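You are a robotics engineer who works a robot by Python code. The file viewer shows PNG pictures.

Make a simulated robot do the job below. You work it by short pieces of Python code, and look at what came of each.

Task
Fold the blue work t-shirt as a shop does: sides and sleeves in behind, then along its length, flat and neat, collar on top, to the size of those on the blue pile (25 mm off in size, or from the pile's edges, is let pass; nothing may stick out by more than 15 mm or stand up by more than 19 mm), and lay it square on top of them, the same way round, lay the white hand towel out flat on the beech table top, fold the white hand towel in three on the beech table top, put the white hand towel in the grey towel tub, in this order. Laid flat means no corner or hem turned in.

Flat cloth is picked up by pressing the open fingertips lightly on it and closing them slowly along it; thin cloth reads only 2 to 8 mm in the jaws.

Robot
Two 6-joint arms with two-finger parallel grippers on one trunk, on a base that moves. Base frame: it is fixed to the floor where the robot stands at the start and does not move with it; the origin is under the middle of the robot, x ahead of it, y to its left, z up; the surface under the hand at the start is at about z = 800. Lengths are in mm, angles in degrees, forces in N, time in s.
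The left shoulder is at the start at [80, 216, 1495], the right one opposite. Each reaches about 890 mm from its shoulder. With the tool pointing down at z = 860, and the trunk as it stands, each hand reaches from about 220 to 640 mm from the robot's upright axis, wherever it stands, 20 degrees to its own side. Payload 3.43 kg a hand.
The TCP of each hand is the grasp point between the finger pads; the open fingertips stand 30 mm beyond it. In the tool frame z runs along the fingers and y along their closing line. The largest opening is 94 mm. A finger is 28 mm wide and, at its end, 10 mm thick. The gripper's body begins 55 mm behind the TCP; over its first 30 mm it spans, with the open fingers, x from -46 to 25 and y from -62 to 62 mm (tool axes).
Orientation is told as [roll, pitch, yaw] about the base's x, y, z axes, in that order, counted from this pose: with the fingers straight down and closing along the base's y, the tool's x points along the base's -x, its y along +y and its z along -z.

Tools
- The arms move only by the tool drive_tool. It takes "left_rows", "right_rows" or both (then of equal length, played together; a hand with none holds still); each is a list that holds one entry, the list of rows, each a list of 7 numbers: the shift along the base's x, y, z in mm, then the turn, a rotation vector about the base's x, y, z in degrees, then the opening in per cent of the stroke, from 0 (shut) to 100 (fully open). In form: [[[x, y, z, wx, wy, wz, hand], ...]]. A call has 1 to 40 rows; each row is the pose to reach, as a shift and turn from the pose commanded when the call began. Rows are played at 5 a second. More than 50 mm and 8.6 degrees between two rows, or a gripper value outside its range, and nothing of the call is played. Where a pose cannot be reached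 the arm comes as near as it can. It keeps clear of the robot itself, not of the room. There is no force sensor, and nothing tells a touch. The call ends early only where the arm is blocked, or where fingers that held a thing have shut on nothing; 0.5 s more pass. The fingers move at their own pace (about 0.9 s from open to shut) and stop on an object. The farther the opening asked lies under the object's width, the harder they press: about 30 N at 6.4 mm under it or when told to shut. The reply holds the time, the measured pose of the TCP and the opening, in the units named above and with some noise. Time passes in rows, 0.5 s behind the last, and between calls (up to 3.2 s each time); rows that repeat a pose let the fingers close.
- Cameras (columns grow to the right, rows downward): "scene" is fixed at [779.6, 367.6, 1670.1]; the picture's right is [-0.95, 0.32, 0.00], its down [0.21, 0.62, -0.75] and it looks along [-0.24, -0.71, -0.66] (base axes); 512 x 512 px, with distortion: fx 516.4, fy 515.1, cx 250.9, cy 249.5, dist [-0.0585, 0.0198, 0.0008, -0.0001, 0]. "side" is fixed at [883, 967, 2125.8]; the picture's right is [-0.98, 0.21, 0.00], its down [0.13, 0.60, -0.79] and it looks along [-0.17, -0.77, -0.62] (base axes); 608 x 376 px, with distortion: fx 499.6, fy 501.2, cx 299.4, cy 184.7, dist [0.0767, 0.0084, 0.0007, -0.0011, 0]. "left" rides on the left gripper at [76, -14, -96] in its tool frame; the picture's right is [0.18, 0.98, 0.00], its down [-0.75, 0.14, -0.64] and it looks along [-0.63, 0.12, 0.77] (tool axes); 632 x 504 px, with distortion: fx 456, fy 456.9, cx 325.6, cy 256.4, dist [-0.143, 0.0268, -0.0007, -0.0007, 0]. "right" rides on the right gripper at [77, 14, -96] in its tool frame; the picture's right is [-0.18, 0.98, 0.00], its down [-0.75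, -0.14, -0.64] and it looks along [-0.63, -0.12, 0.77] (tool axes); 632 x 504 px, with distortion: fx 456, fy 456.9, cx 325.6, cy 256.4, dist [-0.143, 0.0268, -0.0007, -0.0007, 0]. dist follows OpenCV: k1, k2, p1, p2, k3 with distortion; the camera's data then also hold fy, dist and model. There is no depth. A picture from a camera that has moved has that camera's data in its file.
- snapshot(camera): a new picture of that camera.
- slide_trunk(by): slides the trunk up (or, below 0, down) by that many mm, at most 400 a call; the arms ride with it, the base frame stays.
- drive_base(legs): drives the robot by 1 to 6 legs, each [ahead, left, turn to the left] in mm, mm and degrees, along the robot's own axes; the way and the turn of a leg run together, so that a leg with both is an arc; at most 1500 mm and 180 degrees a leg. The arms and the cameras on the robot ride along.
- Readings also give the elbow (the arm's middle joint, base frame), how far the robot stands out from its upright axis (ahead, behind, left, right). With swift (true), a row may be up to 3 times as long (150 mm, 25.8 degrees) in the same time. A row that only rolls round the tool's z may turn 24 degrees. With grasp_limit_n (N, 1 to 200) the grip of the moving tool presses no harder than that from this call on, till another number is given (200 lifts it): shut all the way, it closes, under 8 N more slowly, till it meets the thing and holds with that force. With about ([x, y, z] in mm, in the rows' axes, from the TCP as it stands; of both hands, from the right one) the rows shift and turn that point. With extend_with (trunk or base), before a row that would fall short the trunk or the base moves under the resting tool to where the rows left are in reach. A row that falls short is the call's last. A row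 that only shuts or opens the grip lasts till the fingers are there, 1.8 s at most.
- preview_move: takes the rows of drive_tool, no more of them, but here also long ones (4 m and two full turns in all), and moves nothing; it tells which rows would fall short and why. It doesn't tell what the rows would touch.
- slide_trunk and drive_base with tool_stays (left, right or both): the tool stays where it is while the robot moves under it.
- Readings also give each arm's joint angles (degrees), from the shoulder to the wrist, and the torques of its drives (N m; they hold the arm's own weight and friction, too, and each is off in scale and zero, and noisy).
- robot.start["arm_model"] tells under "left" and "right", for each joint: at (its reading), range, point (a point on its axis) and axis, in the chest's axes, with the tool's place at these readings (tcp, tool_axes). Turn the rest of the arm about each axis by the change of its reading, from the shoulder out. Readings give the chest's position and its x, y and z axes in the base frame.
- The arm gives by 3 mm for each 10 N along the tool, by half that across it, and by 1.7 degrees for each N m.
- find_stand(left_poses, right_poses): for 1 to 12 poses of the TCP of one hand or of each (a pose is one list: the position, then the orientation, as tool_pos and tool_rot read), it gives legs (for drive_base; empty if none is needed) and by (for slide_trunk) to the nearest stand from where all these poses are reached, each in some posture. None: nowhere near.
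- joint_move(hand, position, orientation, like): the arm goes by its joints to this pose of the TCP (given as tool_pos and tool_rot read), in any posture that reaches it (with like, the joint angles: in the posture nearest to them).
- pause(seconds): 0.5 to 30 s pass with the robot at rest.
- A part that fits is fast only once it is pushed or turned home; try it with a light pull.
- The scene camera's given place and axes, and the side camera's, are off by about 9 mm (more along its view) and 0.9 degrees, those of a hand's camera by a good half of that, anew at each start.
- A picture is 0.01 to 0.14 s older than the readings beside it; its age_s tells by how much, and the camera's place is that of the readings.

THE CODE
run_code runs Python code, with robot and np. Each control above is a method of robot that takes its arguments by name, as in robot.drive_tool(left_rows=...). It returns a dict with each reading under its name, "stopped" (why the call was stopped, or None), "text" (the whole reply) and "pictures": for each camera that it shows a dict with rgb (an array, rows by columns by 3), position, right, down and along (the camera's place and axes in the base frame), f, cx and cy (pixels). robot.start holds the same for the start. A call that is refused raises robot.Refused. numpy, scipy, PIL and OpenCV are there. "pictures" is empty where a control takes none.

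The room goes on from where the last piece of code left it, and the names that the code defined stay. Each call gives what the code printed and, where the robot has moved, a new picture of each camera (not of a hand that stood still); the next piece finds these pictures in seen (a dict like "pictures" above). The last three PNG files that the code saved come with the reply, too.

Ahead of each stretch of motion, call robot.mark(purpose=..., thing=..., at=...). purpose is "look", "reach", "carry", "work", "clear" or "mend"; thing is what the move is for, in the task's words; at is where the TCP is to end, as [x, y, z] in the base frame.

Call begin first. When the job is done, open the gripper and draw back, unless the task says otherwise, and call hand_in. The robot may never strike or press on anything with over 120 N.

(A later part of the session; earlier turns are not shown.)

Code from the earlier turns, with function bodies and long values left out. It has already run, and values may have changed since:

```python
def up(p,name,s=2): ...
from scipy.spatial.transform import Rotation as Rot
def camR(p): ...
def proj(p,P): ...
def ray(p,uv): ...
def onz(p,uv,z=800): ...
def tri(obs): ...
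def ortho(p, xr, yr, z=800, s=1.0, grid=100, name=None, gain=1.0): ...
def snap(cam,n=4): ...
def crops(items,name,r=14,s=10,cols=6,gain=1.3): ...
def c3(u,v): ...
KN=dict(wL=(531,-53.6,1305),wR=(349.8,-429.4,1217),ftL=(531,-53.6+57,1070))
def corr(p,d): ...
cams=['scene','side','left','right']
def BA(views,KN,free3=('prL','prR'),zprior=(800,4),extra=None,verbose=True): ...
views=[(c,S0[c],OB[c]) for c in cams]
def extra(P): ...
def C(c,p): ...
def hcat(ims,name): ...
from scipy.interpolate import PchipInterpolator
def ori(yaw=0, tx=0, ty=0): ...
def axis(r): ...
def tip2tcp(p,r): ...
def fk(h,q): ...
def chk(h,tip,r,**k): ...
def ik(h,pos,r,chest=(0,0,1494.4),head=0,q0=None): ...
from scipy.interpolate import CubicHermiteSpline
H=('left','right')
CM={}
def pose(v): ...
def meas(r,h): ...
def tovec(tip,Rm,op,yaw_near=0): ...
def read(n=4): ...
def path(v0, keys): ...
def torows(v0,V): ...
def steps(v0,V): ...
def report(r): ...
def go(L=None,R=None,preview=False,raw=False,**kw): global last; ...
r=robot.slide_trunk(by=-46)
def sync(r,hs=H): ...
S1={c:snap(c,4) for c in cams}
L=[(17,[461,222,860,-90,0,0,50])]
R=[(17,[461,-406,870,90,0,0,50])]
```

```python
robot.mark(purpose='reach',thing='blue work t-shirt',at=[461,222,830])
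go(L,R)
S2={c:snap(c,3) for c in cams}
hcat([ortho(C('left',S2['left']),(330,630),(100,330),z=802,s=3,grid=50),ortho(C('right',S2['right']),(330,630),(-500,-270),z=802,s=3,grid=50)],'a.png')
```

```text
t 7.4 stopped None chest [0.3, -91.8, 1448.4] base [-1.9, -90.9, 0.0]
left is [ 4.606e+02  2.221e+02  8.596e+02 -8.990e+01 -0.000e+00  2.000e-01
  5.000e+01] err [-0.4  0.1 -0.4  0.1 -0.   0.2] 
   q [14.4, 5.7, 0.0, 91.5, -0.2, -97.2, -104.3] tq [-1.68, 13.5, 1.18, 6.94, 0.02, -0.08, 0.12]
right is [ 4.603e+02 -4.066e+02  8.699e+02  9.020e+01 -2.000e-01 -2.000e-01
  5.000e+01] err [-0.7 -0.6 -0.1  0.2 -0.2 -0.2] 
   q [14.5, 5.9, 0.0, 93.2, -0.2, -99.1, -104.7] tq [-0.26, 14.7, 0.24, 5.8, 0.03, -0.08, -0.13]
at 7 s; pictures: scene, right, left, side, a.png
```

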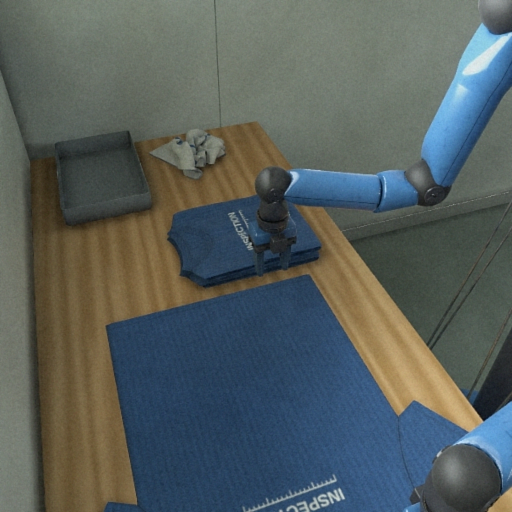

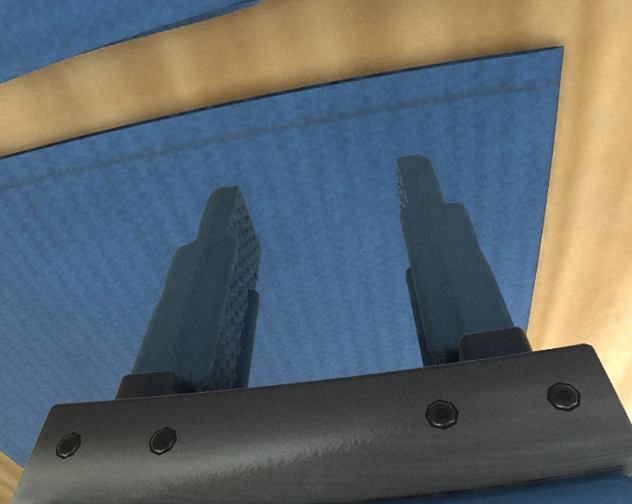

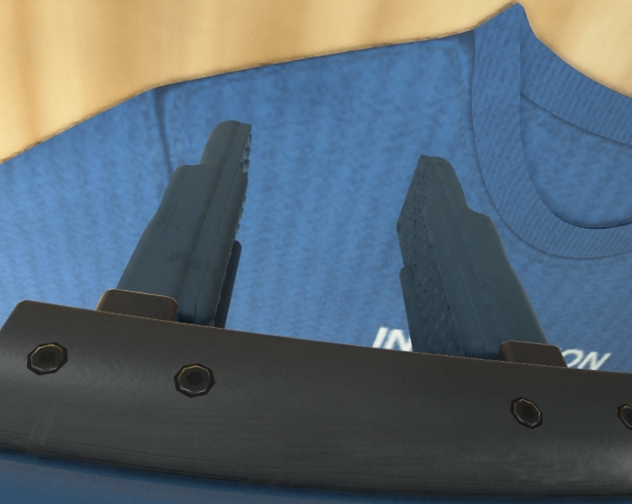

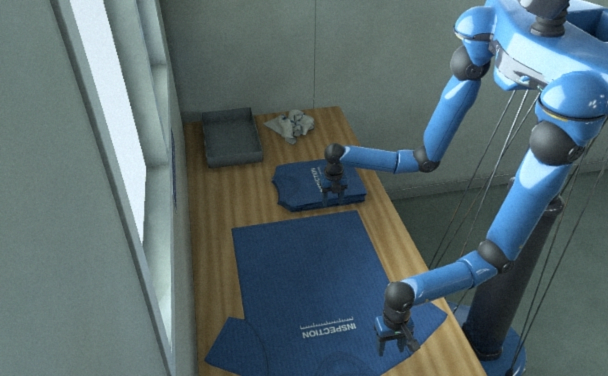

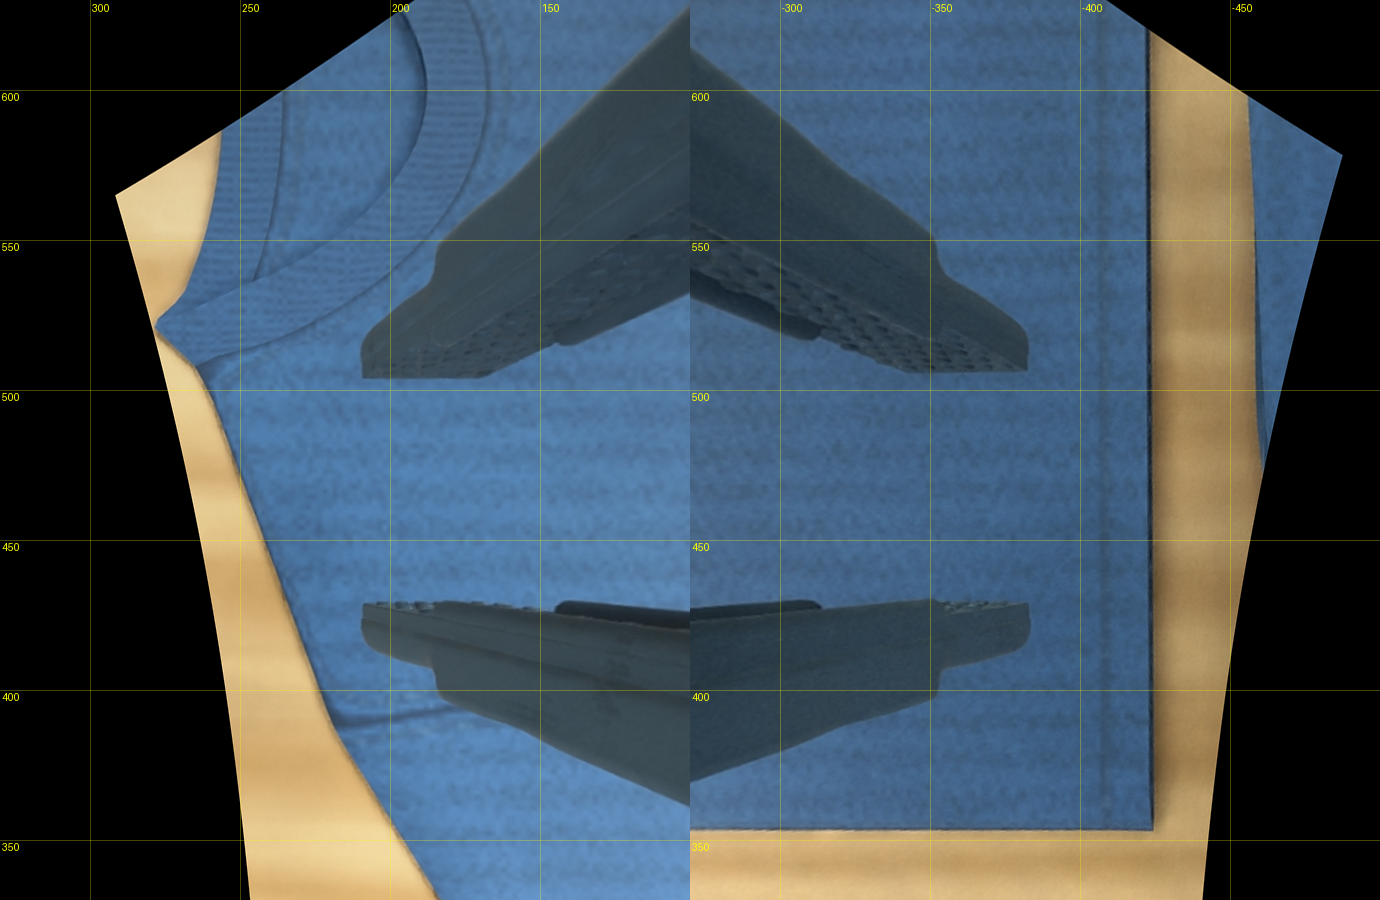

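```python
np.set_printoptions(suppress=True,precision=1,linewidth=200)
it=[('hemN',S2['right'],(563,47)),('hemN',S1['right'],(490,51)),('prL',S1['right'],(343,238)),('neckN',S2['left'],(518,3)),('shN',S2['left'],(158,87)),('rulN',S1['left'],(593,66)),('pitF',S1['left'],(391,336)),('hemN',S2['scene'],(310,275)),('hemN',S2['side'],(357,210))]
crops(it,'a.png',cols=5)
up(S2['right'],'b.png',2)
```

```text
at 7 s; pictures: a.png, b.png
```

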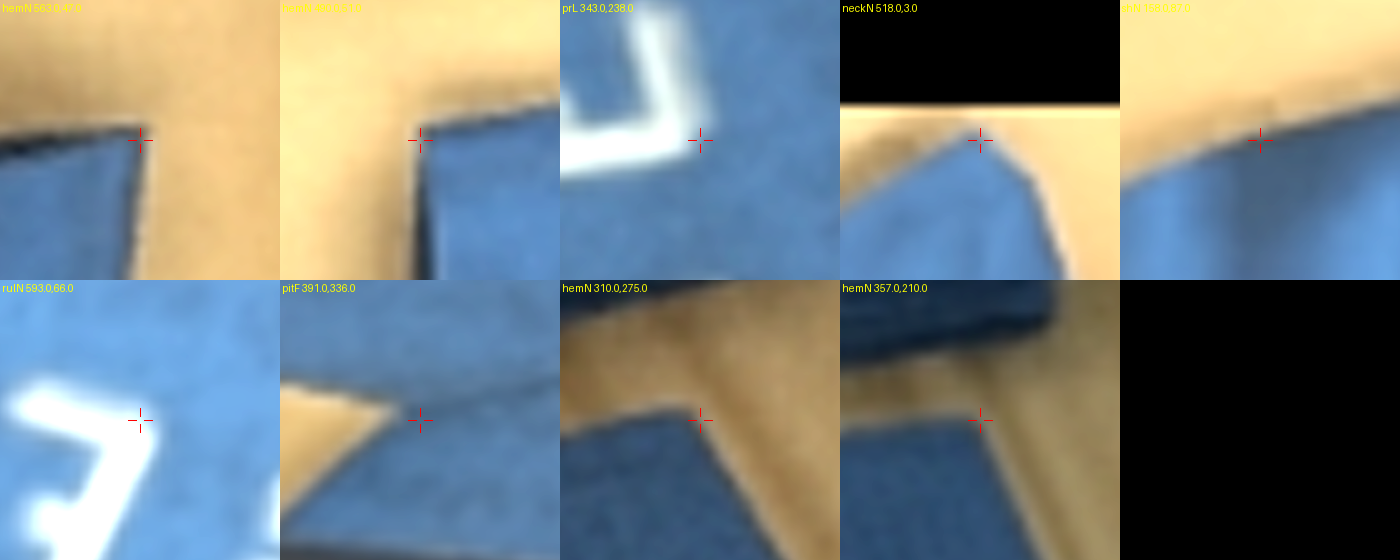

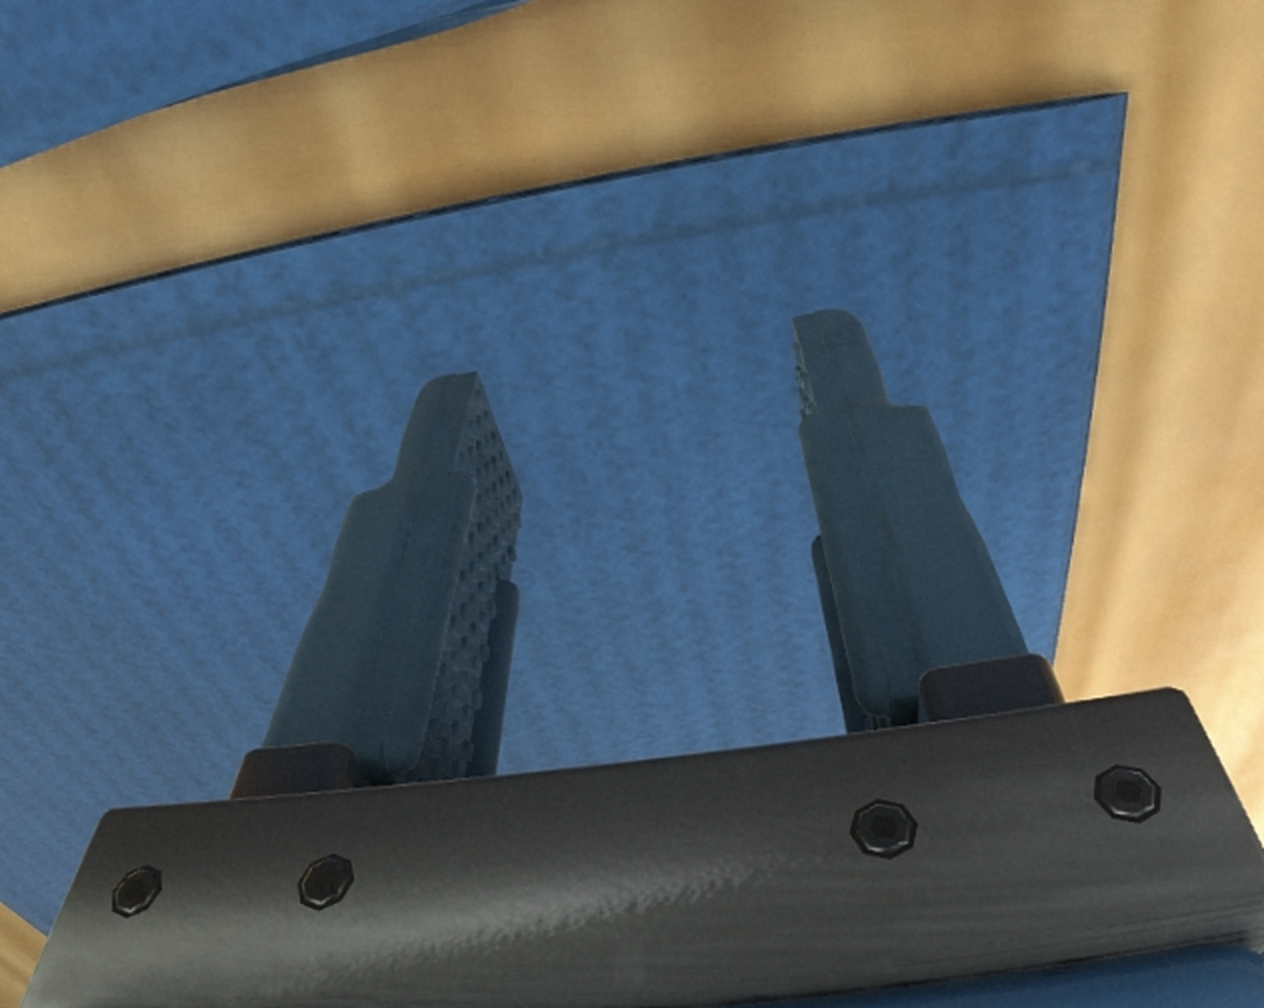

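```python
views+= [('right',S2['right'],dict(hemN=(563.6,45.7))),('right',S1['right'],dict(hemN=(489.6,49.6),prL=(340.5,238))),('left',S2['left'],dict(neckN=(517.5,1.5),shN=(159,86.5))),('left',S1['left'],dict(rulN=(592.5,67.3),pitF=(389.5,334.7))),('scene',S2['scene'],dict(hemN=(309.3,273.8))),('side',S2['side'],dict(hemN=(357.3,209.5)))]
def extra(P):
    a=P['hemF']-P['pitF']; b=P['hemN']-P['pitN']
    return list((a-b)[:2]/2)+[(P['neckN'][1]-P['neckF'][1])/2,(P['neckN'][0]+P['neckF'][0]-P['pitN'][0]-P['pitF'][0])/2]
D,ZT,P=BA(views,KN,extra=extra)
```

```text
cost 16.892034606469586 z 799.4225444928678
scene [  3.8   2.6 -31.8   0.4  -0.1  -0.4]
side [ 4.5  4.7  0.   0.8  0.1 -0.1]
left [-0.1  1.3  4.9  0.3  0.   0.1]
right [ 1.5 -2.8 -5.4 -0.4 -0.1 -0.1]
ftL [ 531.9    2.5 1069.4] [('scene', [0.1, 0.2]), ('side', [-0.1, -0.7])]
hemF [ 848.7 -426.5  801.4] [('scene', [-0.0, -0.1]), ('side', [-0.2, 0.4])]
hemN [ 350.  -425.5  801.4] [('right', [-0.3, -0.2]), ('right', [0.1, 0.1]), ('right', [0.2, 0.1]), ('scene', [0.0, -0.0]), ('side', [-0.3, -0.1])]
neckF [677.7 278.6 801.4] [('left', [-0.0, 0.4])]
neckN [521.8 278.8 801.4] [('left', [0.1, 0.0])]
pitF [850.3  -9.  801.3] [('scene', [0.3, -0.5]), ('side', [-0.5, -0.1]), ('left', [0.7, -0.1]), ('left', [0.5, 0.5])]
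pitN [350.4  -8.  801.4] [('scene', [0.0, 0.2]), ('side', [0.0, -0.5])]
prL [ 441.4 -527.3  834.8] [('scene', [0.0, 0.4]), ('side', [0.1, -0.0]), ('right', [-0.9, 0.6]), ('right', [0.4, -0.3])]
prR [ 447.  -686.7  834.6] [('scene', [-0.2, -0.5]), ('side', [-0.0, -0.1]), ('right', [0.4, -0.4])]
rulF [683.9  62.  801.5] [('side', [-0.0, 0.1]), ('left', [-0.1, -0.1])]
rulN [517.7  62.9 801.6] [('scene', [0.0, 0.4]), ('side', [0.3, 0.1]), ('left', [-0.3, -0.5]), ('left', [-0.5, 0.3])]
shN [390.5 219.7 801.4] [('side', [0.0, -0.1]), ('left', [0.0, -0.0])]
slvF [898.1 -30.5 801.4] [('scene', [-0.1, 0.3]), ('side', [0.3, -0.4]), ('left', [-0.2, -0.2])]
slvN [302.1 -30.5 801.4] [('scene', [0.1, -0.1]), ('side', [-0.2, 0.2])]
tabF [  998.5 -1229.1   799.4] [('scene', [-0.1, -0.1]), ('side', [0.1, 0.1])]
tabN [  199.9 -1229.5   799.4] [('scene', [0.2, 0.2]), ('side', [-0.2, -0.3])]
tipF [981.3 106.1 801.4] [('side', [0.0, -0.0])]
tipN [218.9 106.  801.5] [('scene', [-0.2, -0.2]), ('side', [0.3, 0.7])]
wL [ 531.4  -53.7 1305.3] [('scene', [-0.1, -0.1]), ('side', [0.2, 0.3])]
wR [ 349.2 -430.  1218.4] [('scene', [-0.0, -0.0]), ('side', [0.0, 0.3])]
at 7 s; pictures: none, as the robot has not moved
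```

```python
robot.mark(purpose='reach',thing='blue work t-shirt',at=[461,224,829])
r=go([(5,[461,225,806,-90,0,0,50]),(7,[461,225,799,-90,0,0,50])],[(5,[461,-407,806,90,0,0,50]),(7,[461,-407,799,90,0,0,50])])
```

```text
t 9.1 stopped None chest [-2.0, -91.9, 1448.8] base [-1.9, -90.9, 0.0]
left is [460.9 224.5 802.4 -89.9   0.2   0.1  50. ] err [-0.1 -0.5  3.4  0.1  0.2  0.1] 
   q [14.7, 6.8, 0.0, 79.6, -0.1, -86.3, -104.6] tq [-0.92, 11.03, 1.15, 4.5, -0.18, 0.0, 0.06]
right is [ 460.7 -407.7  802.8   90.2    0.2   -0.3   50. ] err [-0.3 -0.7  3.8  0.2  0.2 -0.3] 
   q [14.6, 6.7, 0.0, 79.8, -0.2, -86.4, -104.7] tq [-0.56, 9.72, 0.32, 2.14, -0.22, -0.04, -0.04]
at 9 s; pictures: scene, right, left, side
```

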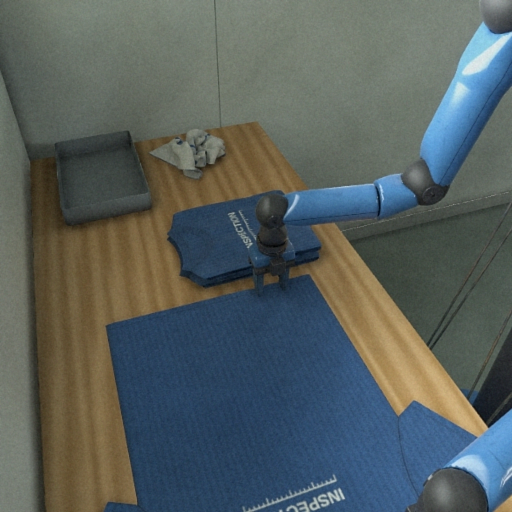

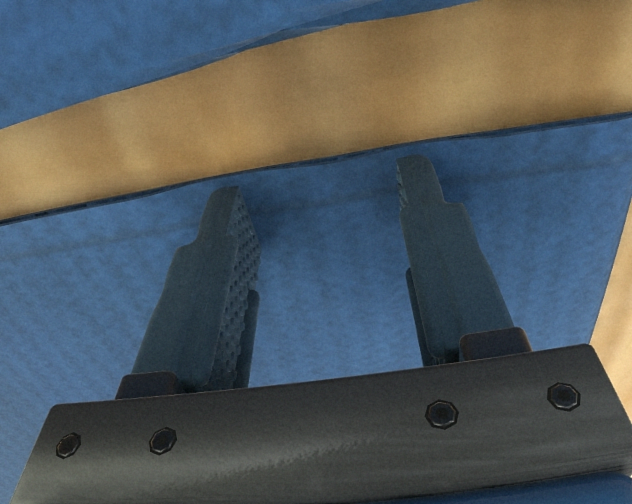

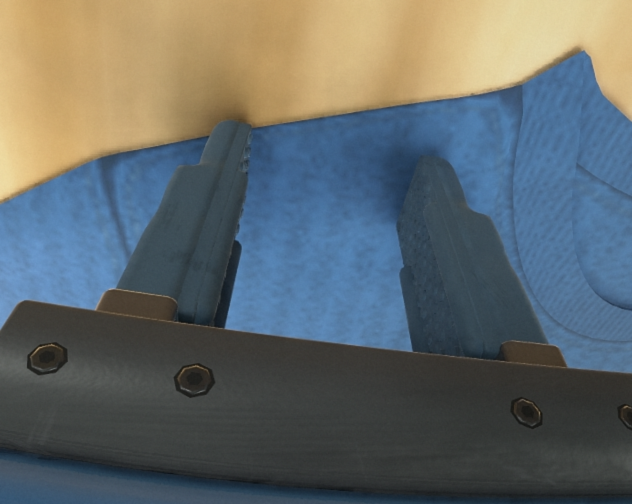

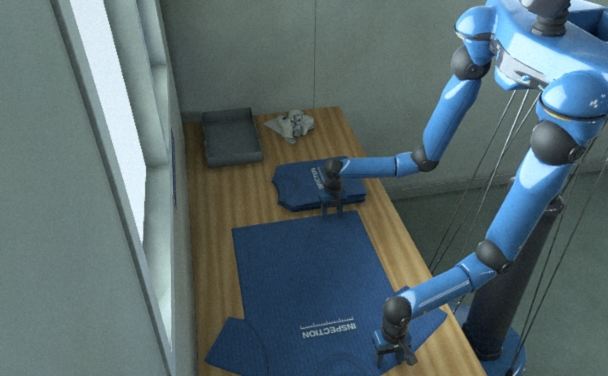

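```python
def pinch(hs=H,dz=0,step=6.5):
    A={}
    for h in hs:
        v=CM[h].copy(); ops=list(np.arange(v[6]-step,9,-step))+[0,0,0]; rows=[]
        for i,o in enumerate(ops):
            w=v.copy(); w[6]=o; w[2]+=dz*min(1,(i+1)/3); rows.append(w)
        A[h]=rows
    return go(A.get('left'),A.get('right'),raw=True)
robot.mark(purpose='work',thing='blue work t-shirt',at=[461,224,830])
r=pinch(dz=1)
```

```text
t 14.3 stopped None chest [-1.1, -91.6, 1448.4] base [-1.9, -90.9, 0.0]
left is [460.6 224.6 802.5 -90.    0.   -0.1   3.7] err [-0.4 -0.4  2.5  0.   0.  -0.1] 
   q [14.8, 6.8, 0.0, 79.8, 0.1, -86.6, -104.9] tq [-1.37, 12.14, 1.07, 5.31, -0.24, 0.14, 0.11]
right is [ 460.8 -407.6  803.    90.2    0.    -0.2    4.4] err [-0.2 -0.6  3.   0.2  0.  -0.2] 
   q [14.6, 6.8, 0.0, 79.9, -0.2, -86.7, -104.8] tq [0.34, 10.56, 0.28, 3.18, -0.64, -0.13, -0.11]
at 14 s; pictures: scene, right, left, side
```

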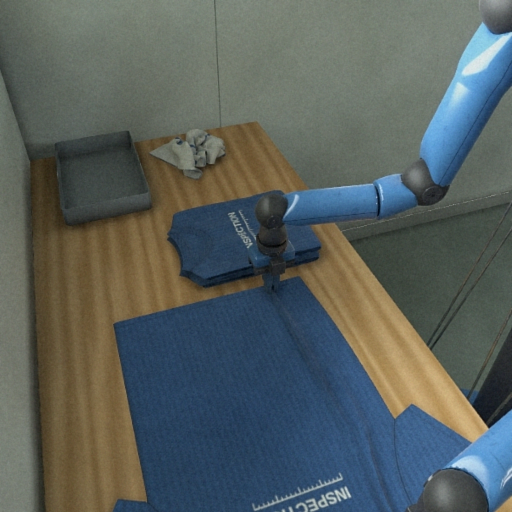

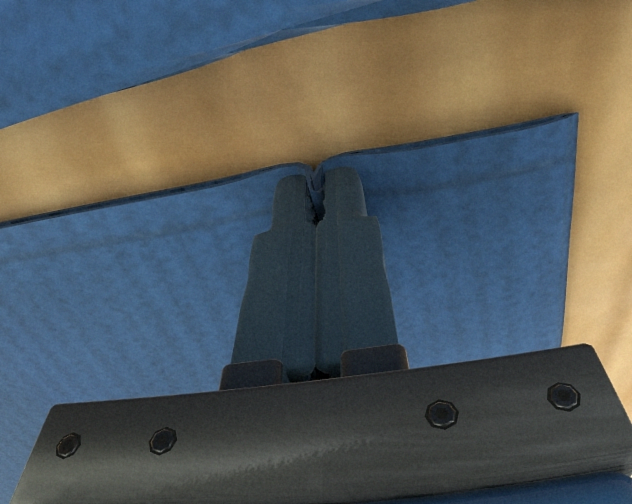

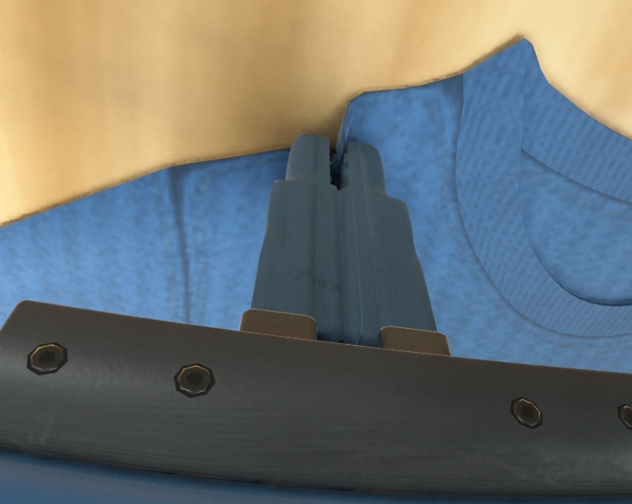

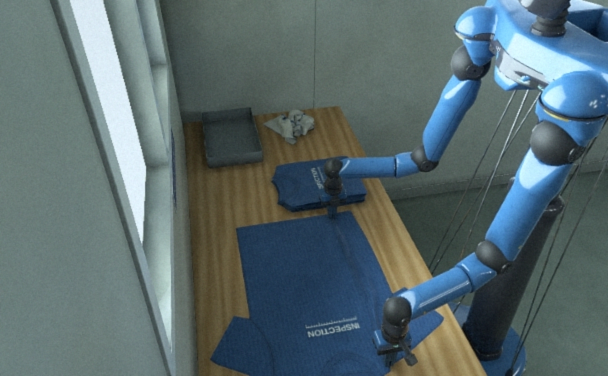

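```python
def both(keys,yl,yr,op=0):
    # keys: (row,x,z,tx)
    return [(n,[x,yl,z,-90,t,0,op]) for n,x,z,t in keys],[(n,[x,yr,z,90,t,0,op]) for n,x,z,t in keys]
L,R=both([(4,485,850,2),(9,565,965,14),(14,625,1042,24)],227,-409)
r=go(L,R,preview=True)
if 'every row' in r['text']:
    robot.mark(purpose='work',thing='blue work t-shirt',at=[613,227,1069])
    r=go(L,R)
    S3={c:snap(c,3) for c in cams}; up(S3['scene'],'a.png',2); up(S3['side'],'b.png',2)
```

```text
rows 14 {'left': array([30.6,  2.9]), 'right': array([30.6,  2.9])}
every row is in reach
t 17.6 stopped None chest [0.7, -91.8, 1448.4] base [-1.9, -90.9, 0.0]
left is [ 624.9  226.4 1041.6  -89.9   23.9   -0.1    3.7] err [-0.1 -0.6 -0.4  0.1 -0.1 -0.1] 
   q [12.9, 21.8, 0.0, 99.0, 5.3, -97.5, -101.0] tq [-0.82, 18.77, 1.22, 7.28, 0.01, 0.57, 0.12]
right is [ 624.8 -409.  1041.8   89.8   23.7   -0.2    4.2] err [-0.2  0.  -0.2 -0.2 -0.3 -0.2] 
   q [12.6, 21.8, 0.0, 99.1, 4.9, -97.6, -100.8] tq [0.9, 19.74, 0.17, 5.91, -0.11, 0.53, -0.14]
at 19 s; pictures: scene, right, left, side, a.png, b.png
```

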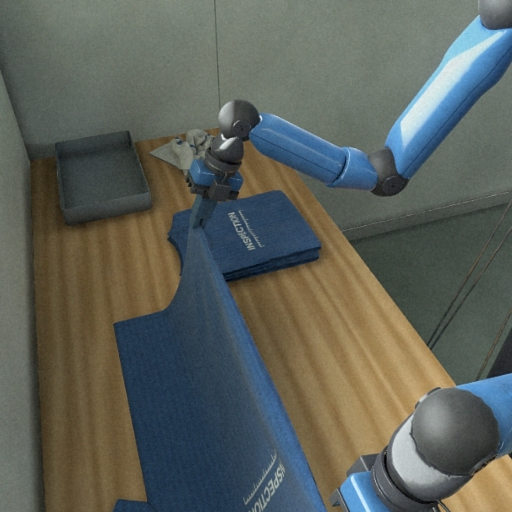

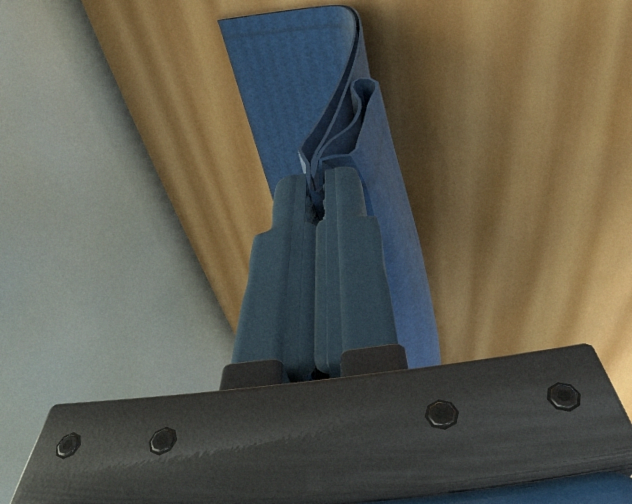

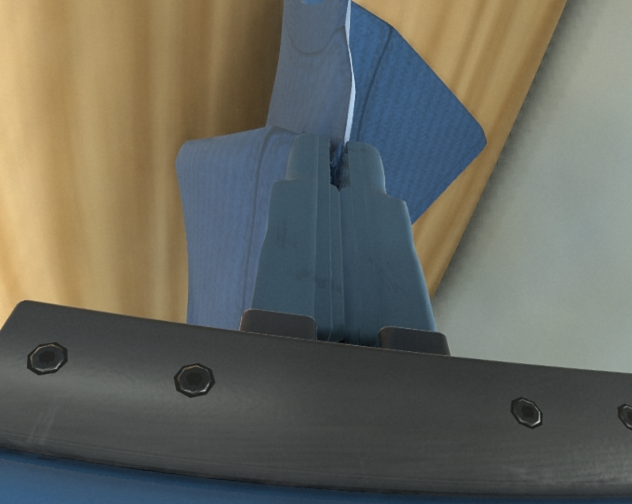

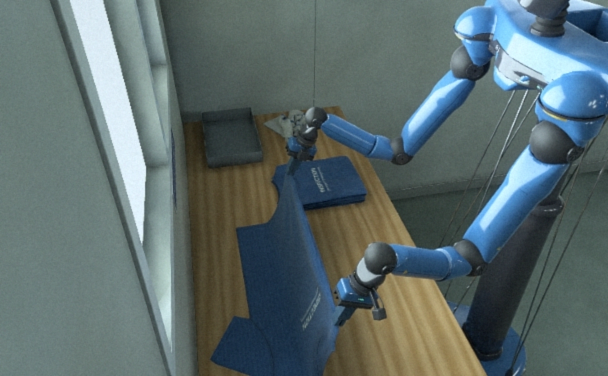

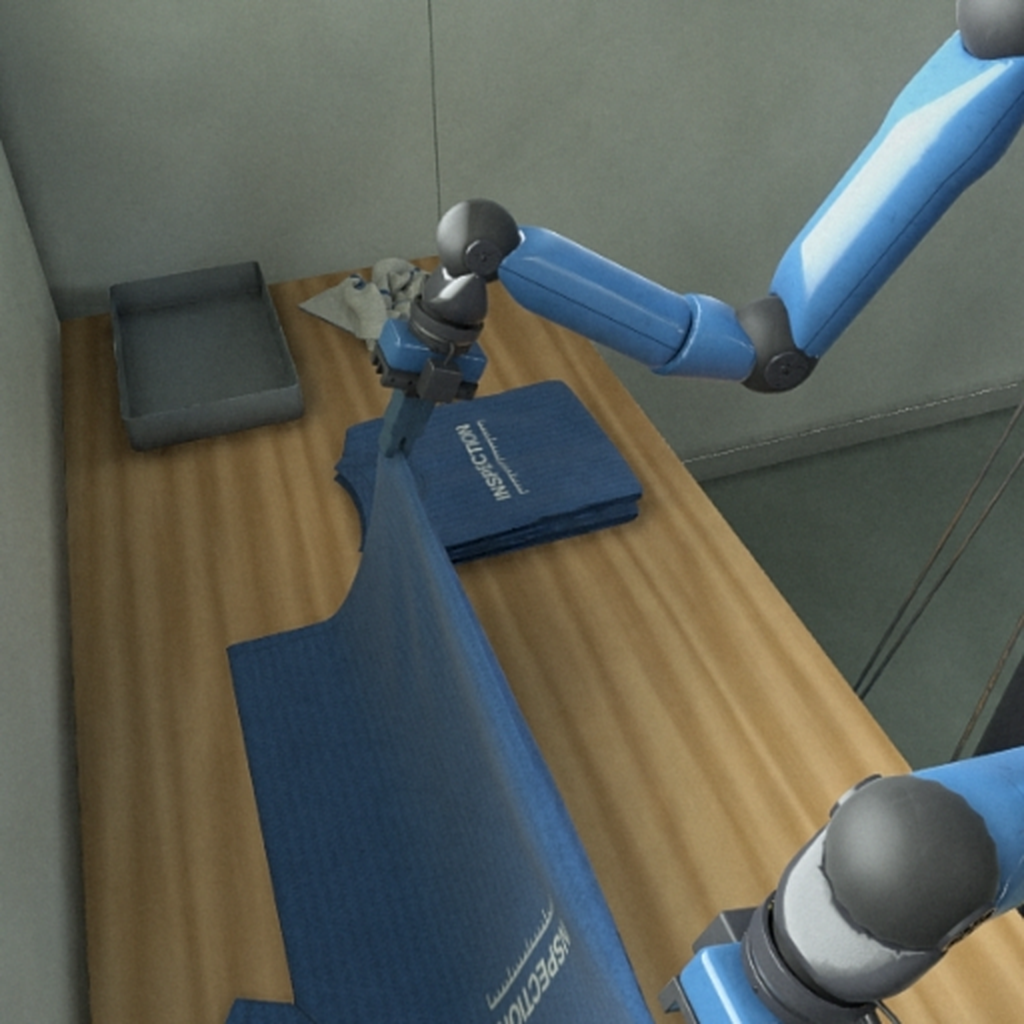

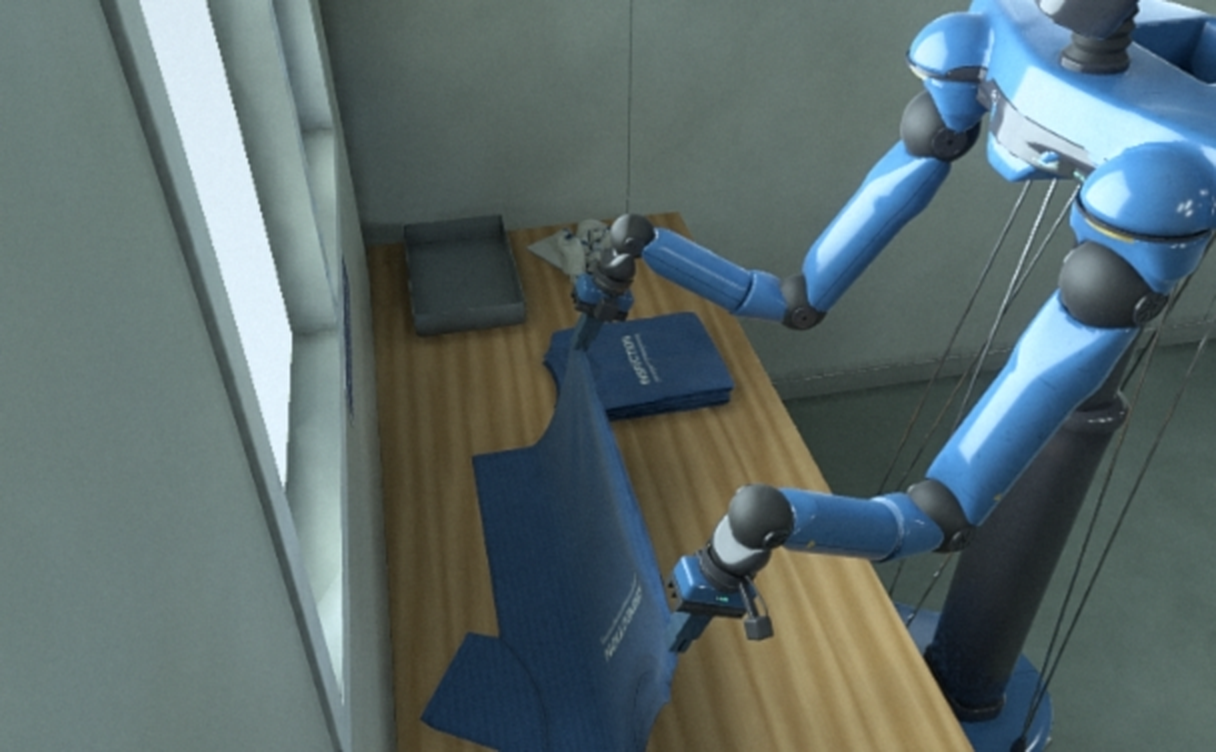

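```python
def ony(p,uv,y):
    d=ray(p,uv); t=(y-p['position'][1])/d[:,1]; return p['position']+d*t[:,None]
pl=C('left',S3['left']); pr=C('right',S3['right'])
print(ony(pl,[(181,145)],106),onz(pl,[(181,145)],802)); print(ony(pl,[(268,127)],220)); print(onz(pl,[(486,140)],802))
print(ony(pr,[(370,80)],-426),onz(pr,[(219,19)],802))
up(S3['left'],'a.png',2); up(S3['right'],'b.png',2)
```

```text
[[621.5 106.  794.6]] [[620.3 110.  802. ]]
[[621.7 220.  992.5]]
[[960.5 107.8 802. ]]
[[ 628.6 -426.   971.4]] [[ 828.7 -427.7  802. ]]
at 19 s; pictures: a.png, b.png
```

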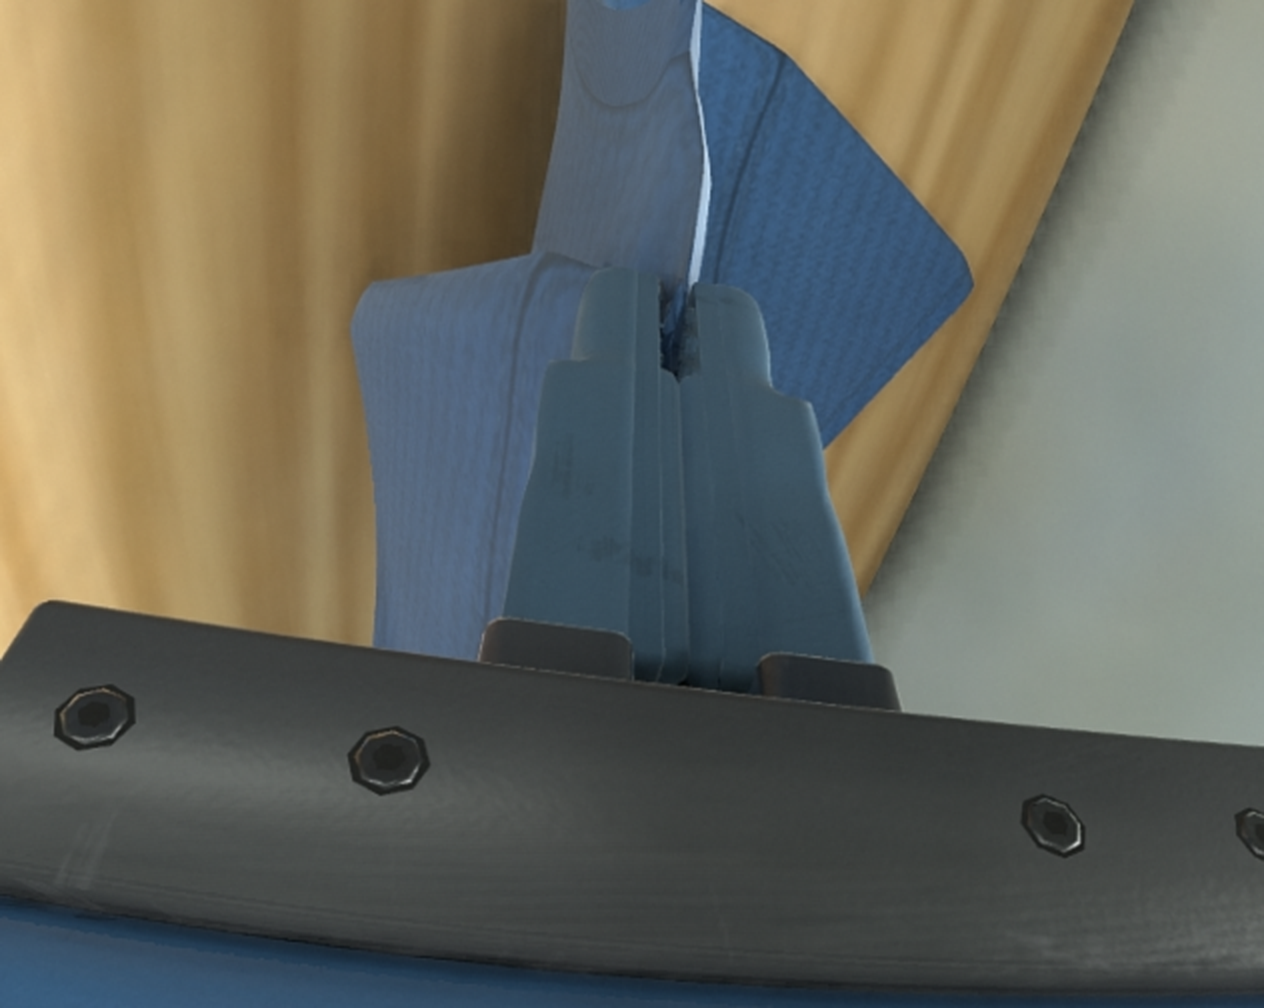

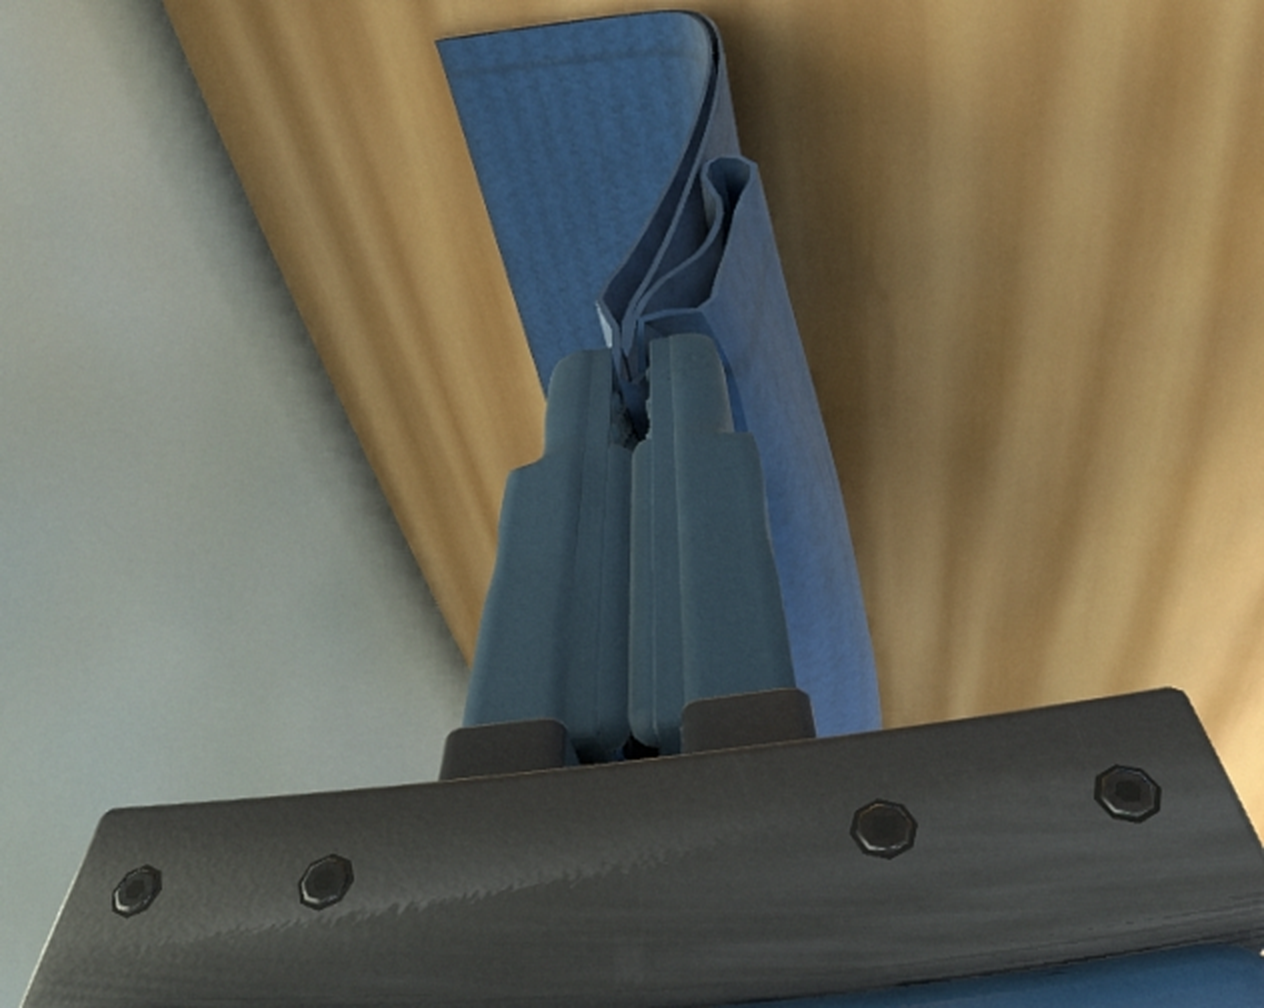

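```python
L,R=both([(8,495,940,30),(14,375,832,35),(18,334,813,35)],227,-409)
r=go(L,R,preview=True)
if 'every row' in r['text']:
    robot.mark(purpose='work',thing='blue work t-shirt',at=[317,227,838])
    r=go(L,R)
    S4={c:snap(c,3) for c in cams}
    ortho(C('scene',S4['scene']),(150,1000),(-800,400),z=803,name='a.png',gain=1.5)
    ortho(C('side',S4['side']),(150,1000),(-800,400),z=803,name='b.png',gain=1.5)
```

```text
rows 18 {'left': array([31.7,  1.1]), 'right': array([31.7,  1.1])}
left hand would fall short: row 12, 13, 14, 15, 16, 17, 18 (row 12: the arm would meet the robot's body; short by 8.0 mm and 0.0 degrees; no clear posture reaches the last pose from here; it does with the base 100.0 mm ahead and 0.0 to the left; it does with the tool turned by [0.0, 30.0, 0.0] degrees about the base axes; with extend_with the robot looks for a place from which the rows are in reach)
right hand would fall short: row 12, 13, 14, 15, 16, 17, 18 (row 12: the arm would meet the robot's body; short by 8.0 mm and 0.0 degrees; no clear posture reaches the last pose from here; it does with the base 100.0 mm ahead and 0.0 to the left; it does with the tool turned by [-25.0, 0.0, -17.0] degrees about the base axes; with extend_with the robot looks for a place from which the rows are in reach)
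at 19 s; pictures: scene, side
```

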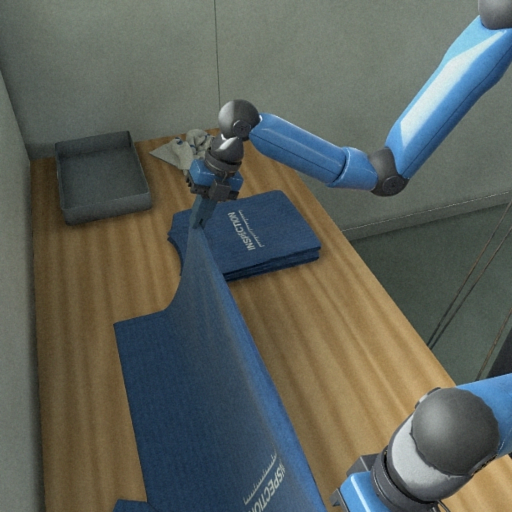

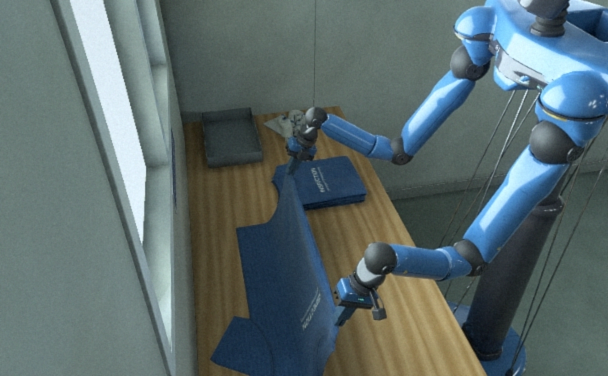

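```python
def pv(Ls=None,Rs=None):
    a={}
    if Ls is not None: a['left_rows']=torows(CM['left'],np.array(Ls,float))
    if Rs is not None: a['right_rows']=torows(CM['right'],np.array(Rs,float))
    return robot.preview_move(**a)['text']
for x,z,t in [(334,810,0),(334,810,5),(334,810,10),(334,810,15),(360,810,20),(380,810,25),(400,810,30),(347,1038,22),(360,1038,18),(380,1038,18),(400,1038,20),(420,1038,20)]:
    s=pv([[x,227,z,-90,t,0,0]]); q,e,el=ik('left',tip2tcp((x,227,z),ori(-90,t)),ori(-90,t),chest=(0,-92,1448))
    print(x,z,t,q.round(),el.round(),s[:130])
```

```text
334 810 0 [  22.  -13.    0.  102.   -0.  -89. -112.] [  40.  108. 1086.] every row is in reach
334 810 5 [  24.  -15.    0.  104.    2.  -84. -114.] [  24.   99. 1089.] every row is in reach
334 810 10 [  26.  -18.    0.  106.    4.  -78. -116.] [   9.   89. 1092.] every row is in reach
334 810 15 [  28.  -21.    0.  107.    7.  -73. -119.] [  -4.   79. 1096.] left hand would fall short: row 1 (row 1: the arm would meet the robot's body; short by 14.0 mm and 0.0 degrees; the last pose is 
360 810 20 [  27.  -20.    0.  105.   10.  -67. -120.] [   1.   83. 1095.] every row is in reach
380 810 25 [  27.  -19.    0.  103.   13.  -62. -121.] [   3.   84. 1094.] every row is in reach
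400 810 30 [  27.  -19.    0.  101.   16.  -56. -123.] [   7.   86. 1093.] every row is in reach
347 1038 22 [  30.  -16.    0.  144.   11. -108. -115.] [  22.   91. 1090.] every row is in reach
360 1038 18 [  26.  -11.    0.  141.    9. -114. -112.] [  48.  108. 1086.] every row is in reach
380 1038 18 [  24.   -8.    0.  139.    8. -114. -110.] [  65.  117. 1084.] every row is in reach
400 1038 20 [  23.   -7.    0.  137.    8. -111. -109.] [  74.  121. 1084.] every row is in reach
420 1038 20 [  22.   -4.    0.  134.    8. -111. -108.] [  91.  128. 1084.] every row is in reach
at 19 s; pictures: scene, side
```

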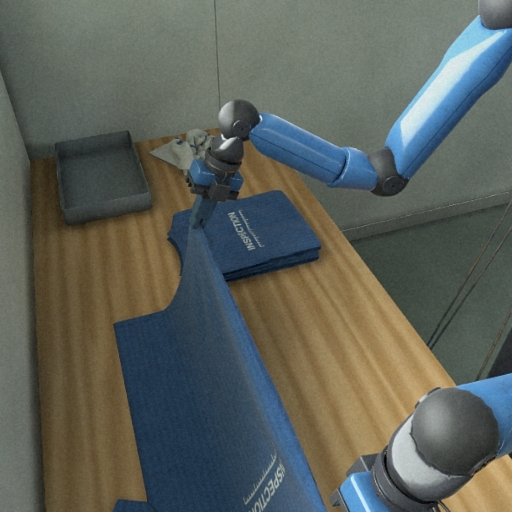

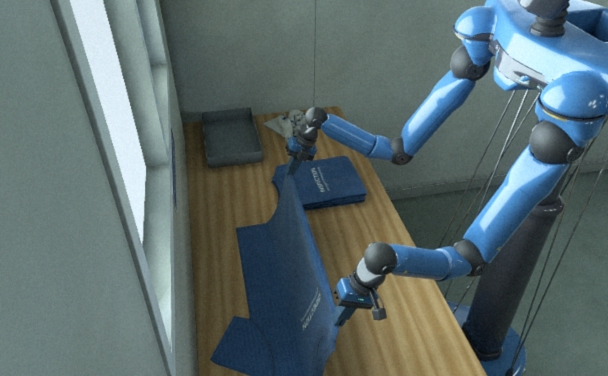

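```python
L,R=both([(8,495,940,22),(14,375,830,14),(18,334,809,10)],227,-409)
r=go(L,R,preview=True)
if 'every row' in r['text']:
    robot.mark(purpose='work',thing='blue work t-shirt',at=[329,227,838])
    r=go(L,R)
    S4={c:snap(c,3) for c in cams}
    ortho(C('scene',S4['scene']),(150,1000),(-800,400),z=803,name='a.png',gain=1.5)
    ortho(C('side',S4['side']),(150,1000),(-800,400),z=803,name='b.png',gain=1.5)
```

```text
rows 18 {'left': array([30.6,  1.6]), 'right': array([30.6,  1.6])}
every row is in reach
t 23.0 stopped None chest [0.1, -91.8, 1448.5] base [-1.9, -90.9, 0.0]
left is [333.9 225.8 809.4 -90.1  10.2  -0.1   3.7] err [-0.1 -1.2  0.4 -0.1  0.2 -0.1] 
   q [25.7, -18.5, 0.0, 105.7, 4.5, -78.1, -116.3] tq [-1.91, 5.18, 1.13, 6.24, -0.2, -0.15, 0.13]
right is [ 333.5 -409.7  809.7   89.9   10.2   -0.     4.2] err [-0.5 -0.7  0.7 -0.1  0.2 -0. ] 
   q [25.8, -18.5, 0.0, 105.8, 4.5, -78.1, -116.2] tq [-0.08, 2.4, 0.11, 4.87, -0.39, -0.11, -0.07]
at 23 s; pictures: scene, right, left, side, a.png, b.png
```

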